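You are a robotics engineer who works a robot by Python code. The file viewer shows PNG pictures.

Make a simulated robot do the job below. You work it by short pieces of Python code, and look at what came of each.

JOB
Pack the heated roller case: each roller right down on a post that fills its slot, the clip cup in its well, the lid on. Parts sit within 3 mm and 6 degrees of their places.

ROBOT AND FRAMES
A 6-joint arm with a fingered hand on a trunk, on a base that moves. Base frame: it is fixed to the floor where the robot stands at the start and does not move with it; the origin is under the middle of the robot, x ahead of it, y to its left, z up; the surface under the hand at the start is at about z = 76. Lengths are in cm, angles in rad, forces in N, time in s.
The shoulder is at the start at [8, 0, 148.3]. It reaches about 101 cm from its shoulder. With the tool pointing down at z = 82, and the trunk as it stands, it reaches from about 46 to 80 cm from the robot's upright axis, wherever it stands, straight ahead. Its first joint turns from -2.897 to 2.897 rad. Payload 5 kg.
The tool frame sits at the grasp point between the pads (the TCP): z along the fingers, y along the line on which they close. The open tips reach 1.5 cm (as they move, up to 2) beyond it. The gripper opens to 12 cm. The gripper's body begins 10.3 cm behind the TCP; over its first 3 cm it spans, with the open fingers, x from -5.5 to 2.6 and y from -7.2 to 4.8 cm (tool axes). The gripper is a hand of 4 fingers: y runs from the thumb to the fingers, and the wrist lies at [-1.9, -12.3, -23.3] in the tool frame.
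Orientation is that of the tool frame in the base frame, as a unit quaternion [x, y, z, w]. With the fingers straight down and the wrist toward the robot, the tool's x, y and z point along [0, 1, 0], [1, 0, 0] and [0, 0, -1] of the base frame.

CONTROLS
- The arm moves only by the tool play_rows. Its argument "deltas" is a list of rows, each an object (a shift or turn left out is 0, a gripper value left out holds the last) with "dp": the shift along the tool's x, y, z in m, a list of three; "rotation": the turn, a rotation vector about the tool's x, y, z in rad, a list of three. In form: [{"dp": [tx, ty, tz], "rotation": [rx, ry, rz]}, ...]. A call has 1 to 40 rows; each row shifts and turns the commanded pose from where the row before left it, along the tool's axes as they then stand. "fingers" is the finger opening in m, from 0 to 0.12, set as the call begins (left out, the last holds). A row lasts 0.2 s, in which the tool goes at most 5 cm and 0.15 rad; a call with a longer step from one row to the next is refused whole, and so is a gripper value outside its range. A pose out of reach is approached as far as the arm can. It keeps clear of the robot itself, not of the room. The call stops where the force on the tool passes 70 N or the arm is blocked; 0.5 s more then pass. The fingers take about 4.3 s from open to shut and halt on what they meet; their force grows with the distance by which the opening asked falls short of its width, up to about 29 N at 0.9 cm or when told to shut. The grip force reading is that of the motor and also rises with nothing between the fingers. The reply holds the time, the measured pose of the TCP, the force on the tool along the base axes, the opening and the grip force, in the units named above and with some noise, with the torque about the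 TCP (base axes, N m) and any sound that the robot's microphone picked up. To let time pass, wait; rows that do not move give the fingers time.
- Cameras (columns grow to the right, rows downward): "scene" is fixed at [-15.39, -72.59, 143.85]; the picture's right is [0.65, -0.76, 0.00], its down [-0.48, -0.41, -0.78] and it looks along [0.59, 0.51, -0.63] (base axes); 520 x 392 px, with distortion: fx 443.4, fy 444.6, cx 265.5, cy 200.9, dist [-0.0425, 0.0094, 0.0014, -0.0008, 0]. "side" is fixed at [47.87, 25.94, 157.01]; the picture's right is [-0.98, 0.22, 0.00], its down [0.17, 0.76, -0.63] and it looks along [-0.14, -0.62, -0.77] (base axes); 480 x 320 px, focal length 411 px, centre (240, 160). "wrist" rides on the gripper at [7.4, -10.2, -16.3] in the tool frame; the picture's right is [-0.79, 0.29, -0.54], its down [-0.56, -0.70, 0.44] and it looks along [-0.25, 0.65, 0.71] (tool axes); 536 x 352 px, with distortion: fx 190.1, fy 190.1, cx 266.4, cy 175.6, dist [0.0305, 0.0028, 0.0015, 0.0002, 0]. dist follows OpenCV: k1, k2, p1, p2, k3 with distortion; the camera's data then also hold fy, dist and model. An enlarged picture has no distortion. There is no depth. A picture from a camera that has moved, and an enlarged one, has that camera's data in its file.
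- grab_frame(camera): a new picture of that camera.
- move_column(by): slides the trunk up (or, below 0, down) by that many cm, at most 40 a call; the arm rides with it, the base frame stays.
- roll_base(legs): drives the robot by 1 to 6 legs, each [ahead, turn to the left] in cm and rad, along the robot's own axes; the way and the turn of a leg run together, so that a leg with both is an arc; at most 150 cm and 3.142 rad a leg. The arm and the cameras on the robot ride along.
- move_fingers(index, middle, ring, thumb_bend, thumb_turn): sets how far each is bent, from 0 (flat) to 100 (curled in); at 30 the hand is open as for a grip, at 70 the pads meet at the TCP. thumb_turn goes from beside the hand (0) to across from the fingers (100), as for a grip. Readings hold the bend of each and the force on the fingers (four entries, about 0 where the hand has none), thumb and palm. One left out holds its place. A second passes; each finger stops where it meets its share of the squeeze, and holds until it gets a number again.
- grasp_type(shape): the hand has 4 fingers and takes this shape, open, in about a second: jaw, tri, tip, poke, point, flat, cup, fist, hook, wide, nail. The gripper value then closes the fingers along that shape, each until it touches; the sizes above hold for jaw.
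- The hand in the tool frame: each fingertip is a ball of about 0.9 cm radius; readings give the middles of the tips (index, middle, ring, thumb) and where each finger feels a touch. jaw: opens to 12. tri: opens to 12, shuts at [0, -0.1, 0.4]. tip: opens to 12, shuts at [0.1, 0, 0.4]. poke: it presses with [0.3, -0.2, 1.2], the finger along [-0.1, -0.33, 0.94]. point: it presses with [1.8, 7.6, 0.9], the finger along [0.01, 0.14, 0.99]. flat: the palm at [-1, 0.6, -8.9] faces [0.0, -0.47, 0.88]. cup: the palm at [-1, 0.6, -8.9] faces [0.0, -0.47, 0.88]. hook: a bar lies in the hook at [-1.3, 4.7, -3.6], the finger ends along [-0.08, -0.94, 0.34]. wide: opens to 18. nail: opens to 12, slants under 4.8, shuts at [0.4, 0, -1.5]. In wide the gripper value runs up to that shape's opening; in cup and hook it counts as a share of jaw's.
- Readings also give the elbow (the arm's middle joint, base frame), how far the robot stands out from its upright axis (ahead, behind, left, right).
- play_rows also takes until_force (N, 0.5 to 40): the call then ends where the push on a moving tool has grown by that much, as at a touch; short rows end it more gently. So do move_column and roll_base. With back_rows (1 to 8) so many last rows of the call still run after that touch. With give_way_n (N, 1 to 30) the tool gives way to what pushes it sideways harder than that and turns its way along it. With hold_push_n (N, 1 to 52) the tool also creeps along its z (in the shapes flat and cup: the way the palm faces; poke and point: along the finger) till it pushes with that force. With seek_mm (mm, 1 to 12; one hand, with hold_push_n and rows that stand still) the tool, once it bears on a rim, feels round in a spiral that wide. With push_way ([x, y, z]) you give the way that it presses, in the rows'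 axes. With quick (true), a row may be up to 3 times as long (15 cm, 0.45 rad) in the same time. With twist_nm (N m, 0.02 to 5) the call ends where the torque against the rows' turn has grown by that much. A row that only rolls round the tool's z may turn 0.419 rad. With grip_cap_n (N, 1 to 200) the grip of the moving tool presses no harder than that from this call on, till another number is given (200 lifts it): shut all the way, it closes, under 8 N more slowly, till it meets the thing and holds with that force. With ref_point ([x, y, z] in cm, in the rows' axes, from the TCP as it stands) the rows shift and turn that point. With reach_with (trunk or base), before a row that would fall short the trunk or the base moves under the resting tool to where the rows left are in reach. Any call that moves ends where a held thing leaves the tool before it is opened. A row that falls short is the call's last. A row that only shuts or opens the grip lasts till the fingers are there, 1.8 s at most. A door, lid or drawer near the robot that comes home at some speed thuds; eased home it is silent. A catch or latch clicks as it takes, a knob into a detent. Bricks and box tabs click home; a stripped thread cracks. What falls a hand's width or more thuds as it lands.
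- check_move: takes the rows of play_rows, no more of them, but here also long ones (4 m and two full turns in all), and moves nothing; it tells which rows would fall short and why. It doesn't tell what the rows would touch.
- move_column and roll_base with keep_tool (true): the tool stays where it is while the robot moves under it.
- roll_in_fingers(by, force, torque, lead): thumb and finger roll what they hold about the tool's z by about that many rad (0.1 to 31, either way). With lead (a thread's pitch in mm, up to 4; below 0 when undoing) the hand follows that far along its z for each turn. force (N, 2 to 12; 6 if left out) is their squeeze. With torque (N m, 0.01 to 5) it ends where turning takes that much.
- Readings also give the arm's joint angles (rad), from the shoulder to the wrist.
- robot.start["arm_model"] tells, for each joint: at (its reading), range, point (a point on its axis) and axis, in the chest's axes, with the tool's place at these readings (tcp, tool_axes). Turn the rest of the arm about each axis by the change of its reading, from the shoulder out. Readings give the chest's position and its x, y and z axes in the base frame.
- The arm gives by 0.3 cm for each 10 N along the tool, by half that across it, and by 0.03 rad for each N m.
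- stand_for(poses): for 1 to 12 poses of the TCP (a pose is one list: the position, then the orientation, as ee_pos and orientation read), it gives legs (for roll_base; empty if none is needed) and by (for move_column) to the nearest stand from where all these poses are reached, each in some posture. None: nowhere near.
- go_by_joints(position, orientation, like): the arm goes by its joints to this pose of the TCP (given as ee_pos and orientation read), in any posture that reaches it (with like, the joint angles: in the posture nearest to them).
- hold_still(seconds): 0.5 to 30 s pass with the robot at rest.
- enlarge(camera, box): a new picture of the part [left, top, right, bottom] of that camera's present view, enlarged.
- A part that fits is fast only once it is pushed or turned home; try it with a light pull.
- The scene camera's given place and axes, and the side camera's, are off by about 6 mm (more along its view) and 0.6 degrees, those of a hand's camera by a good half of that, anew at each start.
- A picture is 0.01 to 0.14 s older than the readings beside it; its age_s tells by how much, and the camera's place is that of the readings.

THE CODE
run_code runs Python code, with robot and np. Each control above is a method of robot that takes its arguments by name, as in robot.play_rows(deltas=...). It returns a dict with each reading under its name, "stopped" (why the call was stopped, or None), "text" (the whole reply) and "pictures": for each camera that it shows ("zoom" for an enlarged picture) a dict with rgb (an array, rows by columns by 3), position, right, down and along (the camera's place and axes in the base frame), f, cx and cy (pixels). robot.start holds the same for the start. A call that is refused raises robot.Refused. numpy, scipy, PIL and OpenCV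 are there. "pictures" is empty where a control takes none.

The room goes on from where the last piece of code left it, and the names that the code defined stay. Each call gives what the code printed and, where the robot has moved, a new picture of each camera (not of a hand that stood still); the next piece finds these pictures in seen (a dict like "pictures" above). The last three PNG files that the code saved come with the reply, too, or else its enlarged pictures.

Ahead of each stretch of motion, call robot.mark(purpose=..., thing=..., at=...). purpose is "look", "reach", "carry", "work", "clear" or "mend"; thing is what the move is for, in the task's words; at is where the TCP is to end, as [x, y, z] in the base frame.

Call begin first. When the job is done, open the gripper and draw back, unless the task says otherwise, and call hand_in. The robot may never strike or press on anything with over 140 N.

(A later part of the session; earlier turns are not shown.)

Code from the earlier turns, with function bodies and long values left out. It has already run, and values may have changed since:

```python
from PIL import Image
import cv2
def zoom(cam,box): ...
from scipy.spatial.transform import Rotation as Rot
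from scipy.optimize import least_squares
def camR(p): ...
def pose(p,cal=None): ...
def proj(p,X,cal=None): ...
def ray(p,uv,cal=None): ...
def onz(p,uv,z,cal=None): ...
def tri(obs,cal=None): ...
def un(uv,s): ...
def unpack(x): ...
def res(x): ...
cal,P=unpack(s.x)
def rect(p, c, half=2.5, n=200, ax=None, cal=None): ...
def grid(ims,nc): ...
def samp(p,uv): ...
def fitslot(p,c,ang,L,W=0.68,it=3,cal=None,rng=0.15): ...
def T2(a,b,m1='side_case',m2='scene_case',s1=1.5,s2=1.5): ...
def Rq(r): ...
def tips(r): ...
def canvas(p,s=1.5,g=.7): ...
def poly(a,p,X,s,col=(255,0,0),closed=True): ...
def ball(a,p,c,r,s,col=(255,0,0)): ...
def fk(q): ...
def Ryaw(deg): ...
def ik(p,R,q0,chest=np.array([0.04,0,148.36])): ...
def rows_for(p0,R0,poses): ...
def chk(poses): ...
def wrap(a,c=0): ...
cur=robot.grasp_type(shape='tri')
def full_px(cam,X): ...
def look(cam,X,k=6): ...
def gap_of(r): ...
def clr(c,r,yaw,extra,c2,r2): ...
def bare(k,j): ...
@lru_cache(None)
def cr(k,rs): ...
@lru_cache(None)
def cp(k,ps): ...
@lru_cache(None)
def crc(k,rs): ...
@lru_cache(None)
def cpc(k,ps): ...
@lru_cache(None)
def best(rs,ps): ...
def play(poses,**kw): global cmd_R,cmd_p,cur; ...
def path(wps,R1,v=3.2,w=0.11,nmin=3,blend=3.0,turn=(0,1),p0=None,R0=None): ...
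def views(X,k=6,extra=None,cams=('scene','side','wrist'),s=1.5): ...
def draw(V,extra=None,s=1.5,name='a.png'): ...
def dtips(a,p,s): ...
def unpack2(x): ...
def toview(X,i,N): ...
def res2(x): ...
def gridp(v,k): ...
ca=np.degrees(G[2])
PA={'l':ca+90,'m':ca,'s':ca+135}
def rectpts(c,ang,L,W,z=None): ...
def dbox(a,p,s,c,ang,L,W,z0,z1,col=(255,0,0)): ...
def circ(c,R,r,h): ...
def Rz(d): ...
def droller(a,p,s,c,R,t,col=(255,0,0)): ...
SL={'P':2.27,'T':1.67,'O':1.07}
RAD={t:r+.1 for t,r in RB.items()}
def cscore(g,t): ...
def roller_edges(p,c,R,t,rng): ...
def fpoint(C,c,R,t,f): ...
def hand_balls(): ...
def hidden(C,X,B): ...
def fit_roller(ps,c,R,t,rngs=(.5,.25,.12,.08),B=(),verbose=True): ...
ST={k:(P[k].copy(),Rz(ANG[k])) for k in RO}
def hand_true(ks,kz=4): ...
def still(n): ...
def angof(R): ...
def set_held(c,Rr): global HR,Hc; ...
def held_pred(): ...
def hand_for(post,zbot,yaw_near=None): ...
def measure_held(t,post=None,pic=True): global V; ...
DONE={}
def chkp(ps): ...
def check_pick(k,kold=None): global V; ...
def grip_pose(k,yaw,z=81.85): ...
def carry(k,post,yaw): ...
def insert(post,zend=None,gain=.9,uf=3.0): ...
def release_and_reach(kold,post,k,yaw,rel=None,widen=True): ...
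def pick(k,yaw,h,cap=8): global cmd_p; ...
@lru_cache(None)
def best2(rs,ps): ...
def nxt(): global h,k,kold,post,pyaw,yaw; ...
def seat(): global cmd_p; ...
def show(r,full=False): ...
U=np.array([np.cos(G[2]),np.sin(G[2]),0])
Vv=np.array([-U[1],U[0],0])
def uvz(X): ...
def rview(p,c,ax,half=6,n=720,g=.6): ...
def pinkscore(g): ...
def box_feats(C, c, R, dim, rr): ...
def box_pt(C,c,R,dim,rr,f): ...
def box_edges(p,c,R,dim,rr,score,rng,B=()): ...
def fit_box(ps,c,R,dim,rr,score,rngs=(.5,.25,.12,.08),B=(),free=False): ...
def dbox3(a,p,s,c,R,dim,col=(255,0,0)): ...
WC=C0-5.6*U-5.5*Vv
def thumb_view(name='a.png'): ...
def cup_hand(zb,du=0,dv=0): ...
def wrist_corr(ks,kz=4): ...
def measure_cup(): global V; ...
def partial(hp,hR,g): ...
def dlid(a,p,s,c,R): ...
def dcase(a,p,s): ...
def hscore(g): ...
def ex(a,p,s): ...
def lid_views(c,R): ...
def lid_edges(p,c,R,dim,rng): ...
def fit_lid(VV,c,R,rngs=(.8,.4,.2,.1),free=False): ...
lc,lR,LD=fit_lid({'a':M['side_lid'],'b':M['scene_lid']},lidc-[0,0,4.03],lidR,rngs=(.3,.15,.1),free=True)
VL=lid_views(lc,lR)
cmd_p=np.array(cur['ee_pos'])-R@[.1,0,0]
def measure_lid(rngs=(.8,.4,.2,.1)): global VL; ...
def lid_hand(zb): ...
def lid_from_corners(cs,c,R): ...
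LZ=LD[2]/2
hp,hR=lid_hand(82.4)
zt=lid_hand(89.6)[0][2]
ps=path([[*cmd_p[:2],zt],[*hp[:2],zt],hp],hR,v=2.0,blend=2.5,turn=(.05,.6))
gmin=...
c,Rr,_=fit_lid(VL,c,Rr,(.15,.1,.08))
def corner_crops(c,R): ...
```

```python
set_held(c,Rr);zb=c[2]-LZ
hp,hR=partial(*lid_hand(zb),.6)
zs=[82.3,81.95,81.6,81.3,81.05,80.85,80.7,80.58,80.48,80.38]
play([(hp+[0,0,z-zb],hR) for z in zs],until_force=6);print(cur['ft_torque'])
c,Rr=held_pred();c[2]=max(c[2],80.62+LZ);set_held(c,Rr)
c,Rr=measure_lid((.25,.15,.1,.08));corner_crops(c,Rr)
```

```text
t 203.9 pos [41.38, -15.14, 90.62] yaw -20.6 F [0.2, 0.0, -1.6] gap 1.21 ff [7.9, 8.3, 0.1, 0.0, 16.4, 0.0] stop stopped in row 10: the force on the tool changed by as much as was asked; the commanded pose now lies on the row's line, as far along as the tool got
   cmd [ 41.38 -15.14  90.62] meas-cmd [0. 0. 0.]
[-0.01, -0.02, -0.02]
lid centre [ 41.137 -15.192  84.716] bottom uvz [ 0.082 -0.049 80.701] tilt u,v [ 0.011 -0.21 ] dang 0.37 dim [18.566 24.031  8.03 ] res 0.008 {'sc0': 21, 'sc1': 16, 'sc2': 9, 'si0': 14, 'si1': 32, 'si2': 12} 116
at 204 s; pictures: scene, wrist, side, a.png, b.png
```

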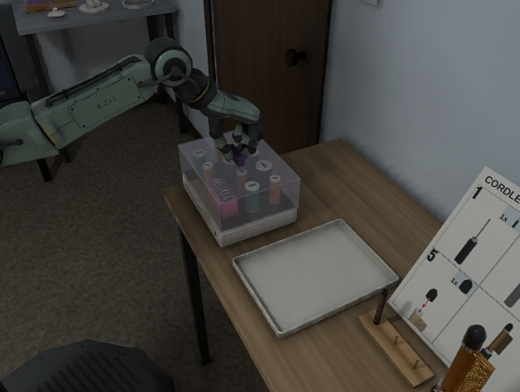

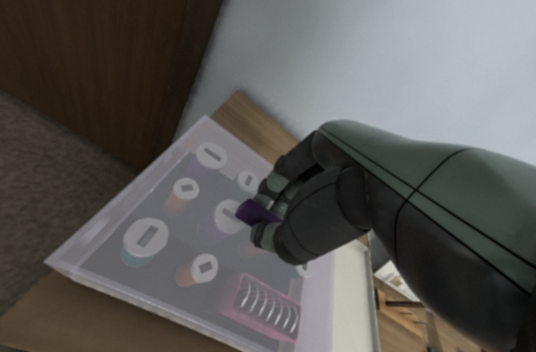

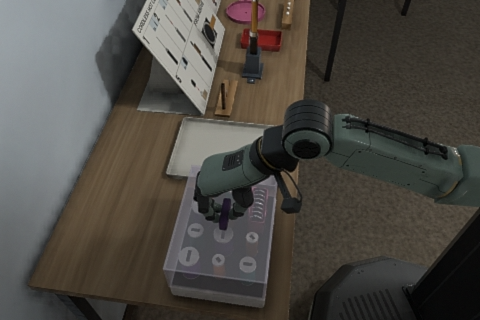

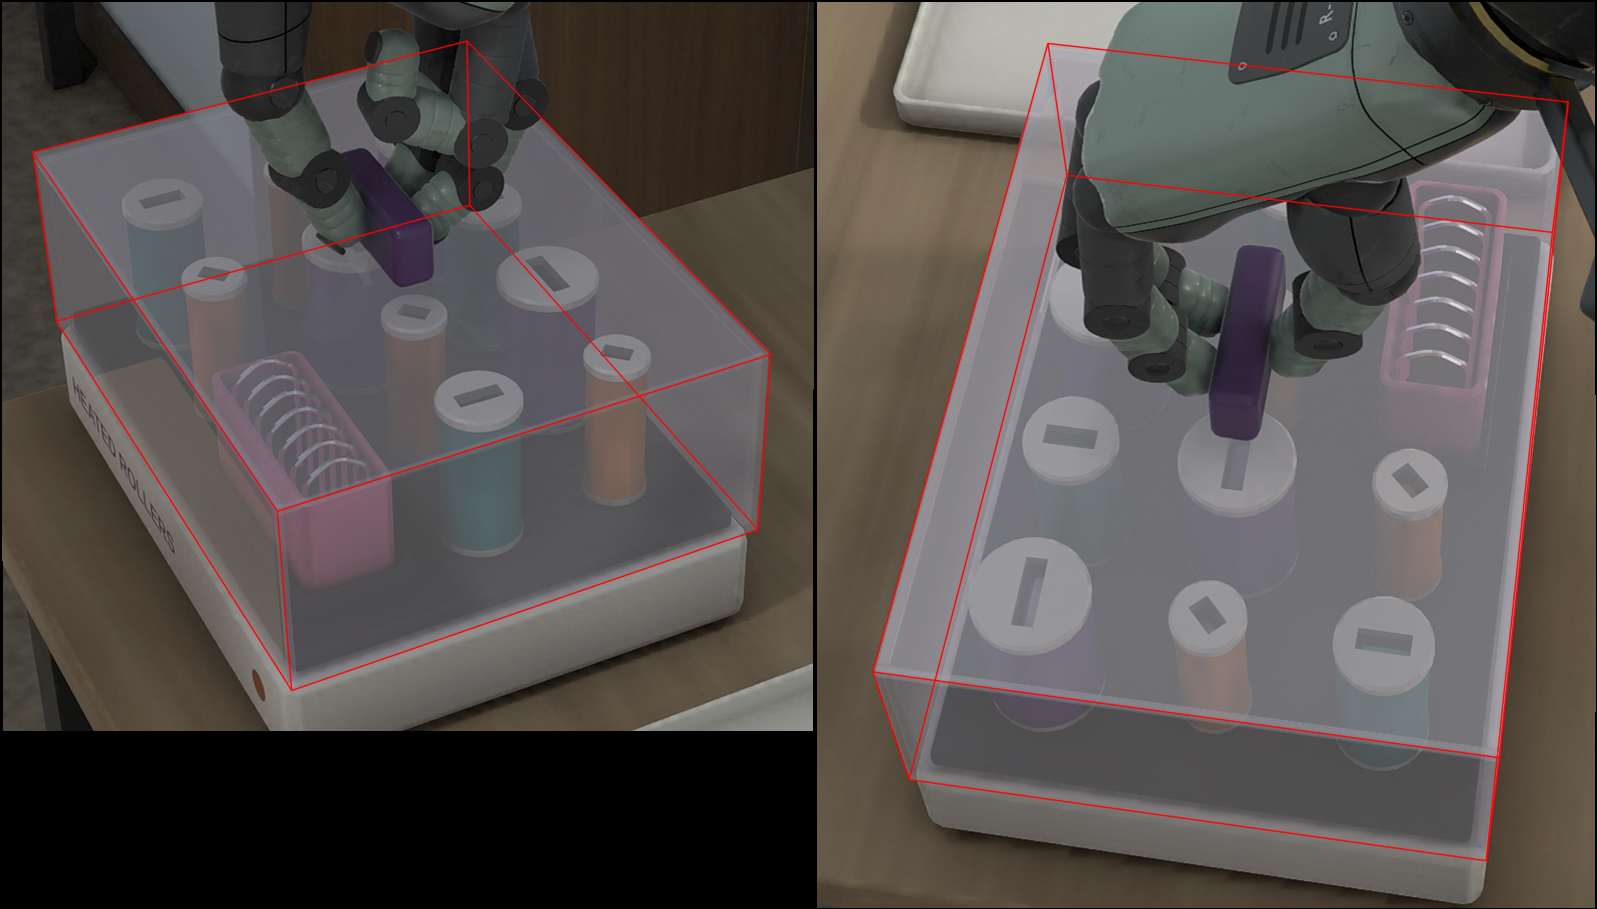

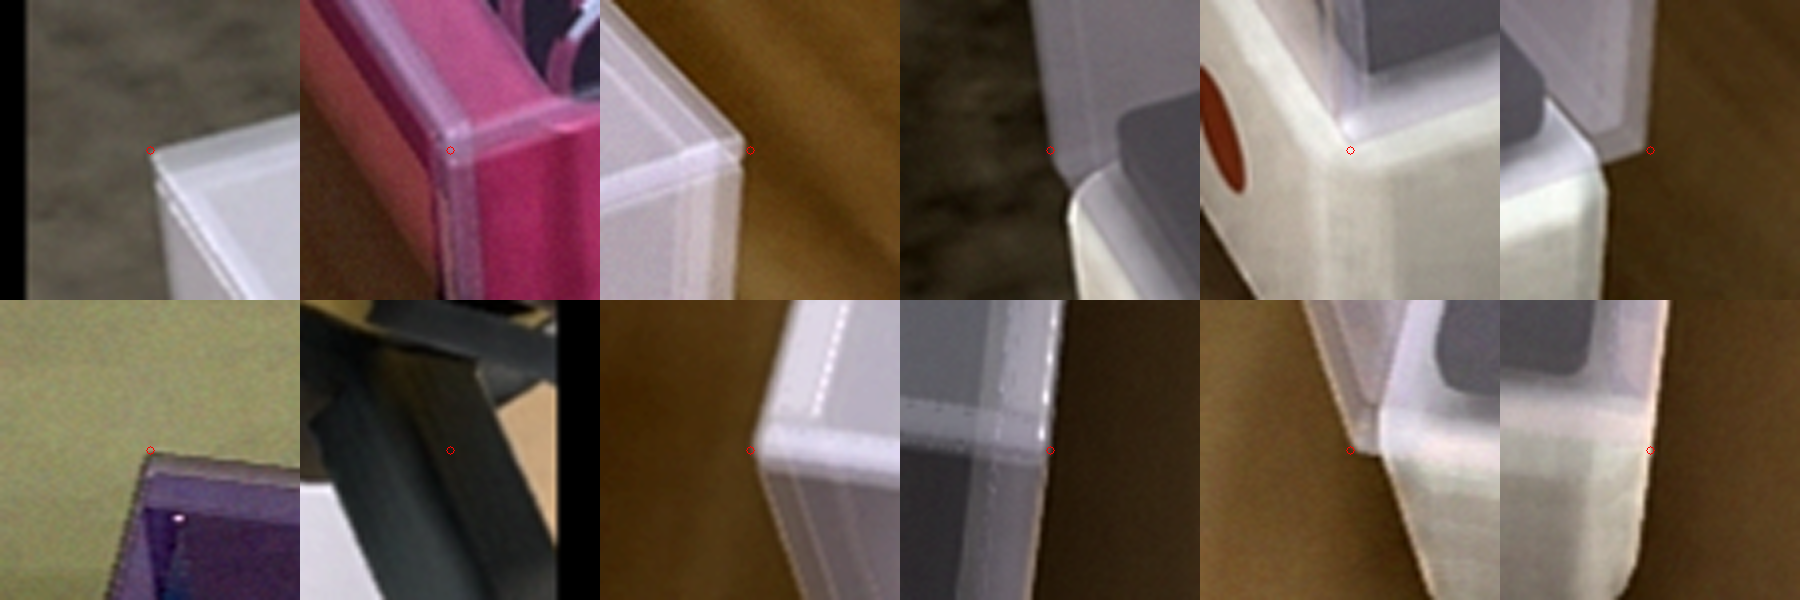

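```python
robot.mark(purpose='work',thing='lid',at=(cmd_p-[0,0,.15]).tolist())
play(still(5),hold_push_n=8)
c,Rr=measure_lid((.2,.12,.08))
```

```text
t 205.0 pos [41.39, -15.14, 90.58] yaw -20.6 F [-0.9, -0.1, 4.7] gap 1.22 ff [8.1, 8.5, 0.1, 0.1, 18.0, 0.0] stop None
    {'mean force': [-1.17, 0.09, 4.36]}
   cmd [ 41.38 -15.14  90.62] meas-cmd [ 0.01  0.   -0.04]
lid centre [ 41.138 -15.189  84.719] bottom uvz [ 0.082 -0.049 80.704] tilt u,v [ 0.005 -0.174] dang 0.39 dim [18.566 24.031  8.03 ] res 0.006 {'sc0': 21, 'sc1': 18, 'sc2': 6, 'si0': 15, 'si1': 32, 'si2': 11} 117
at 205 s; pictures: scene, wrist, side, a.png
```

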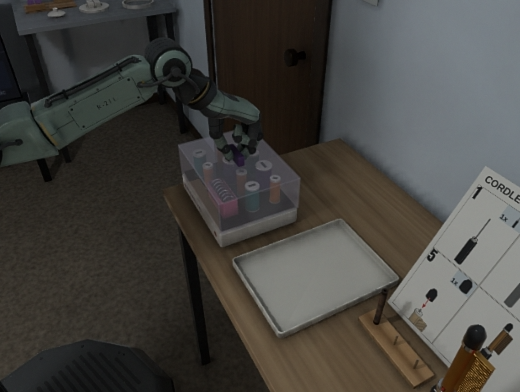

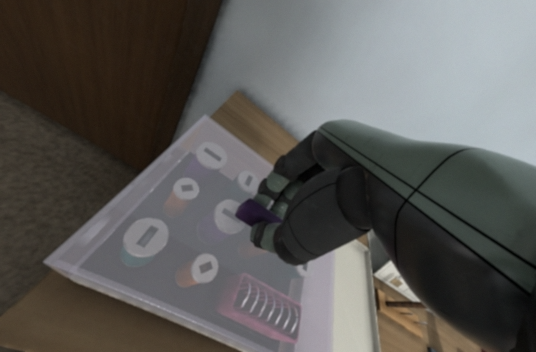

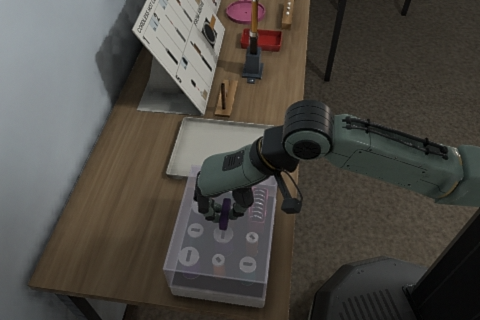

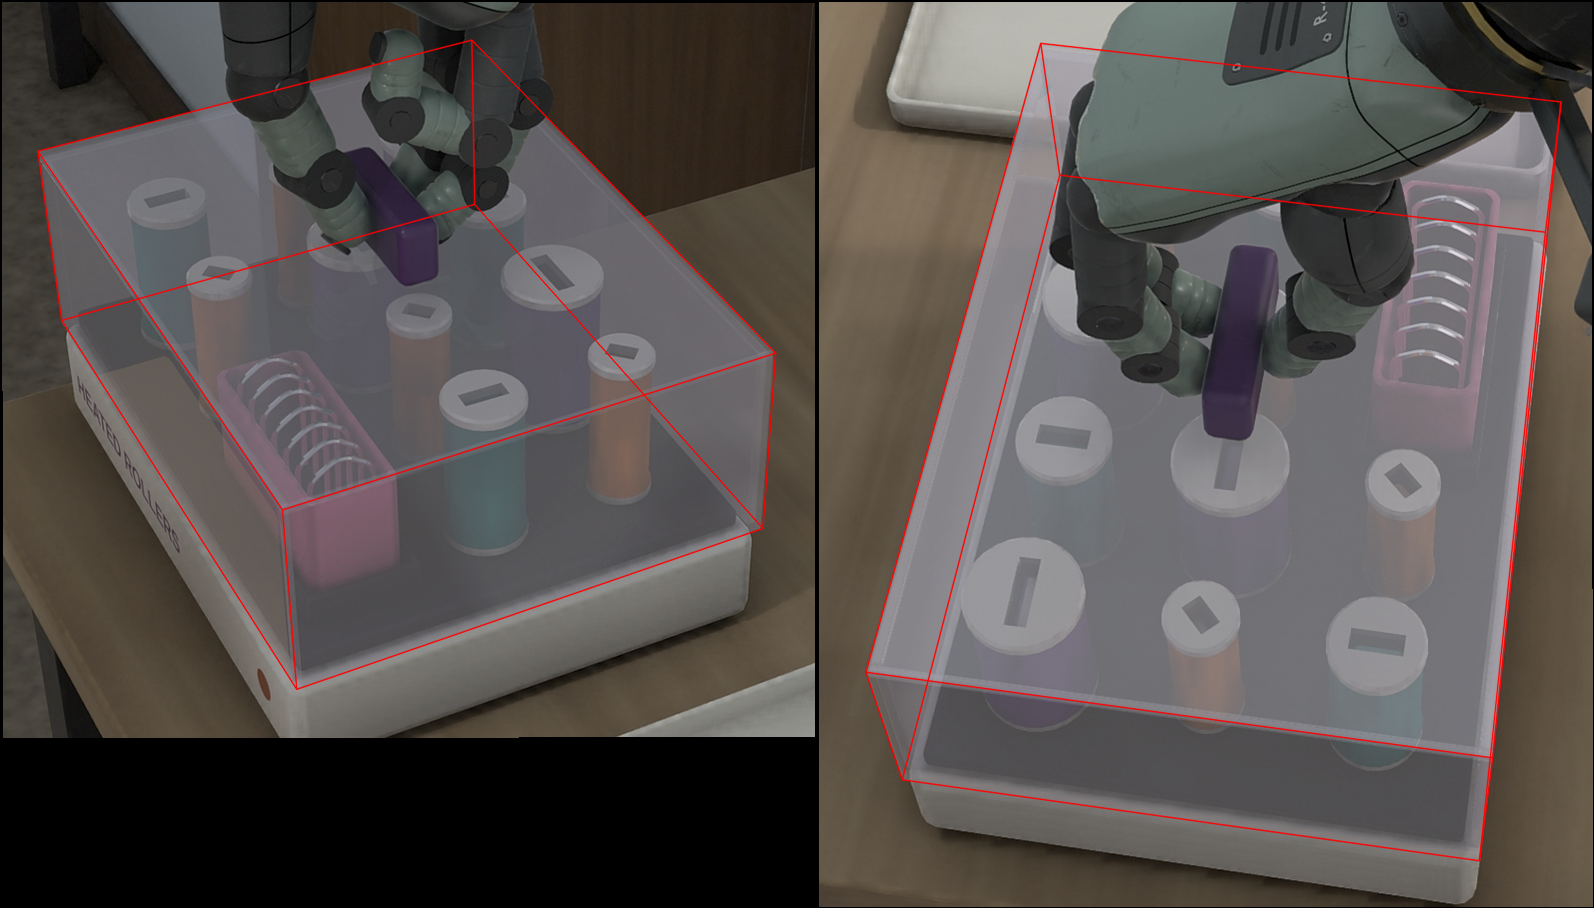

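```python
cmd_p=np.array(cur['ee_pos']);end=np.array([39,-24,104.])
robot.mark(purpose='clear',thing='lid',at=end.tolist())
play(still(1),fingers=.032);assert max(cur['finger forces'])<1
ps=path([cmd_p+[0,0,8],end],Ryaw(-20.6),blend=4,v=2.6);chkp(ps);play(ps,fingers=.08)
VL=lid_views(c,Rr);c,Rr,_=fit_lid(VL,c,Rr,(.2,.12,.08))
def ex(a,p,s):
    for kk in DONE: poly(a,p,rectpts(P[DONE[kk]],PA[DONE[kk][0]],SL[kk[0]],.67,87.6),s,(0,255,0))
    poly(a,p,rectpts(WC,ca,3.4,8.4,86.4),s,(0,255,0))
draw(VL,ex,1.1)
```

```text
t 207.3 pos [41.37, -15.14, 90.62] yaw -20.6 F [-0.1, 0.0, 1.0] gap 3.26 ff [0.0, 0.1, 0.1, 0.0, 0.1, 0.0] stop None
    {'mean force': [-0.16, -0.13, 0.1]}
   cmd [ 41.39 -15.14  90.58] meas-cmd [-0.02  0.    0.04]
t 209.4 pos [38.88, -24.03, 103.84] yaw -20.6 F [0.0, 0.5, -0.1] gap 7.72 ff [0.1, 0.0, 0.0, 0.0, 0.0, 0.0] stop None
   cmd [ 39. -24. 104.] meas-cmd [-0.12 -0.03 -0.16]
lid centre [ 41.118 -15.186  84.716] bottom uvz [ 0.061 -0.053 80.701] tilt u,v [ 0.024 -0.181] dang 0.49 dim [18.566 24.031  8.03 ] res 0.007 {'sc0': 26, 'sc1': 22, 'sc2': 6, 'si0': 26, 'si1': 34, 'si2': 10} 141
at 209 s; pictures: scene, wrist, side, a.png
```

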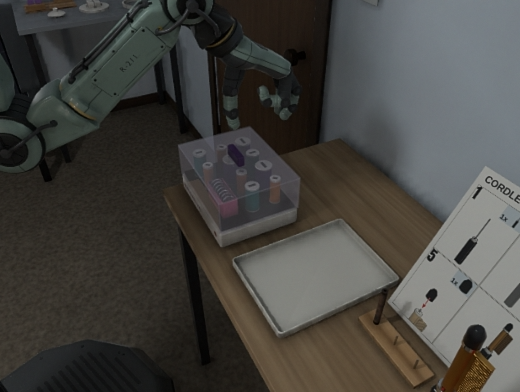

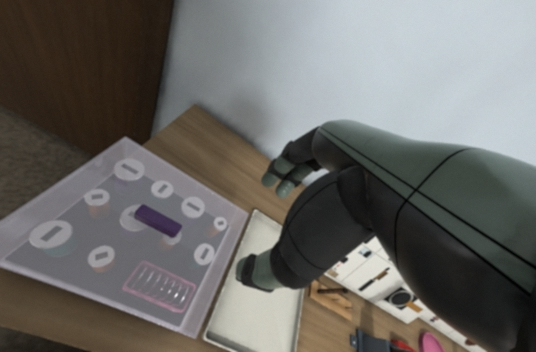

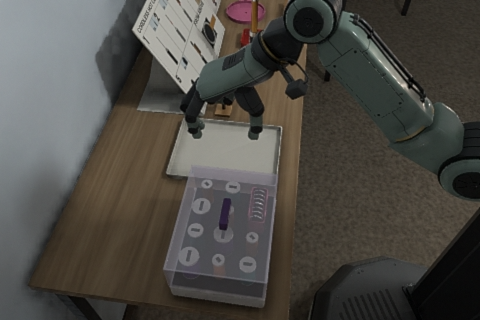

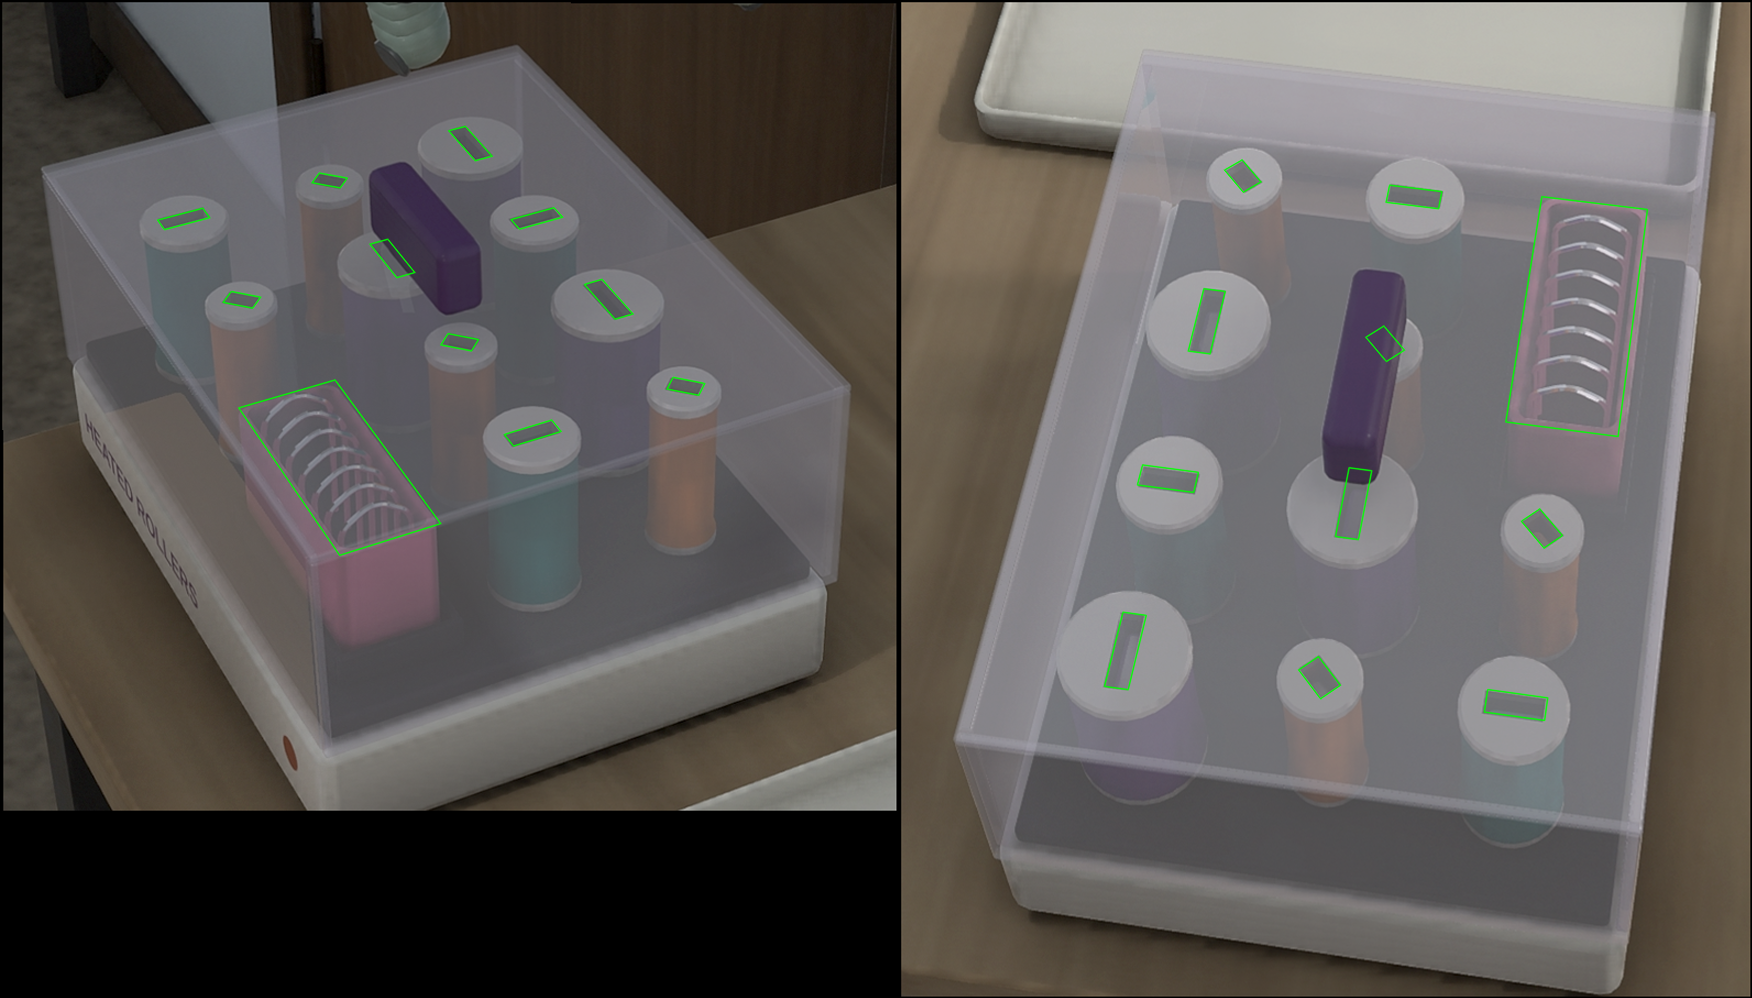

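Request:
hand_in()

```text
Handed in.
```

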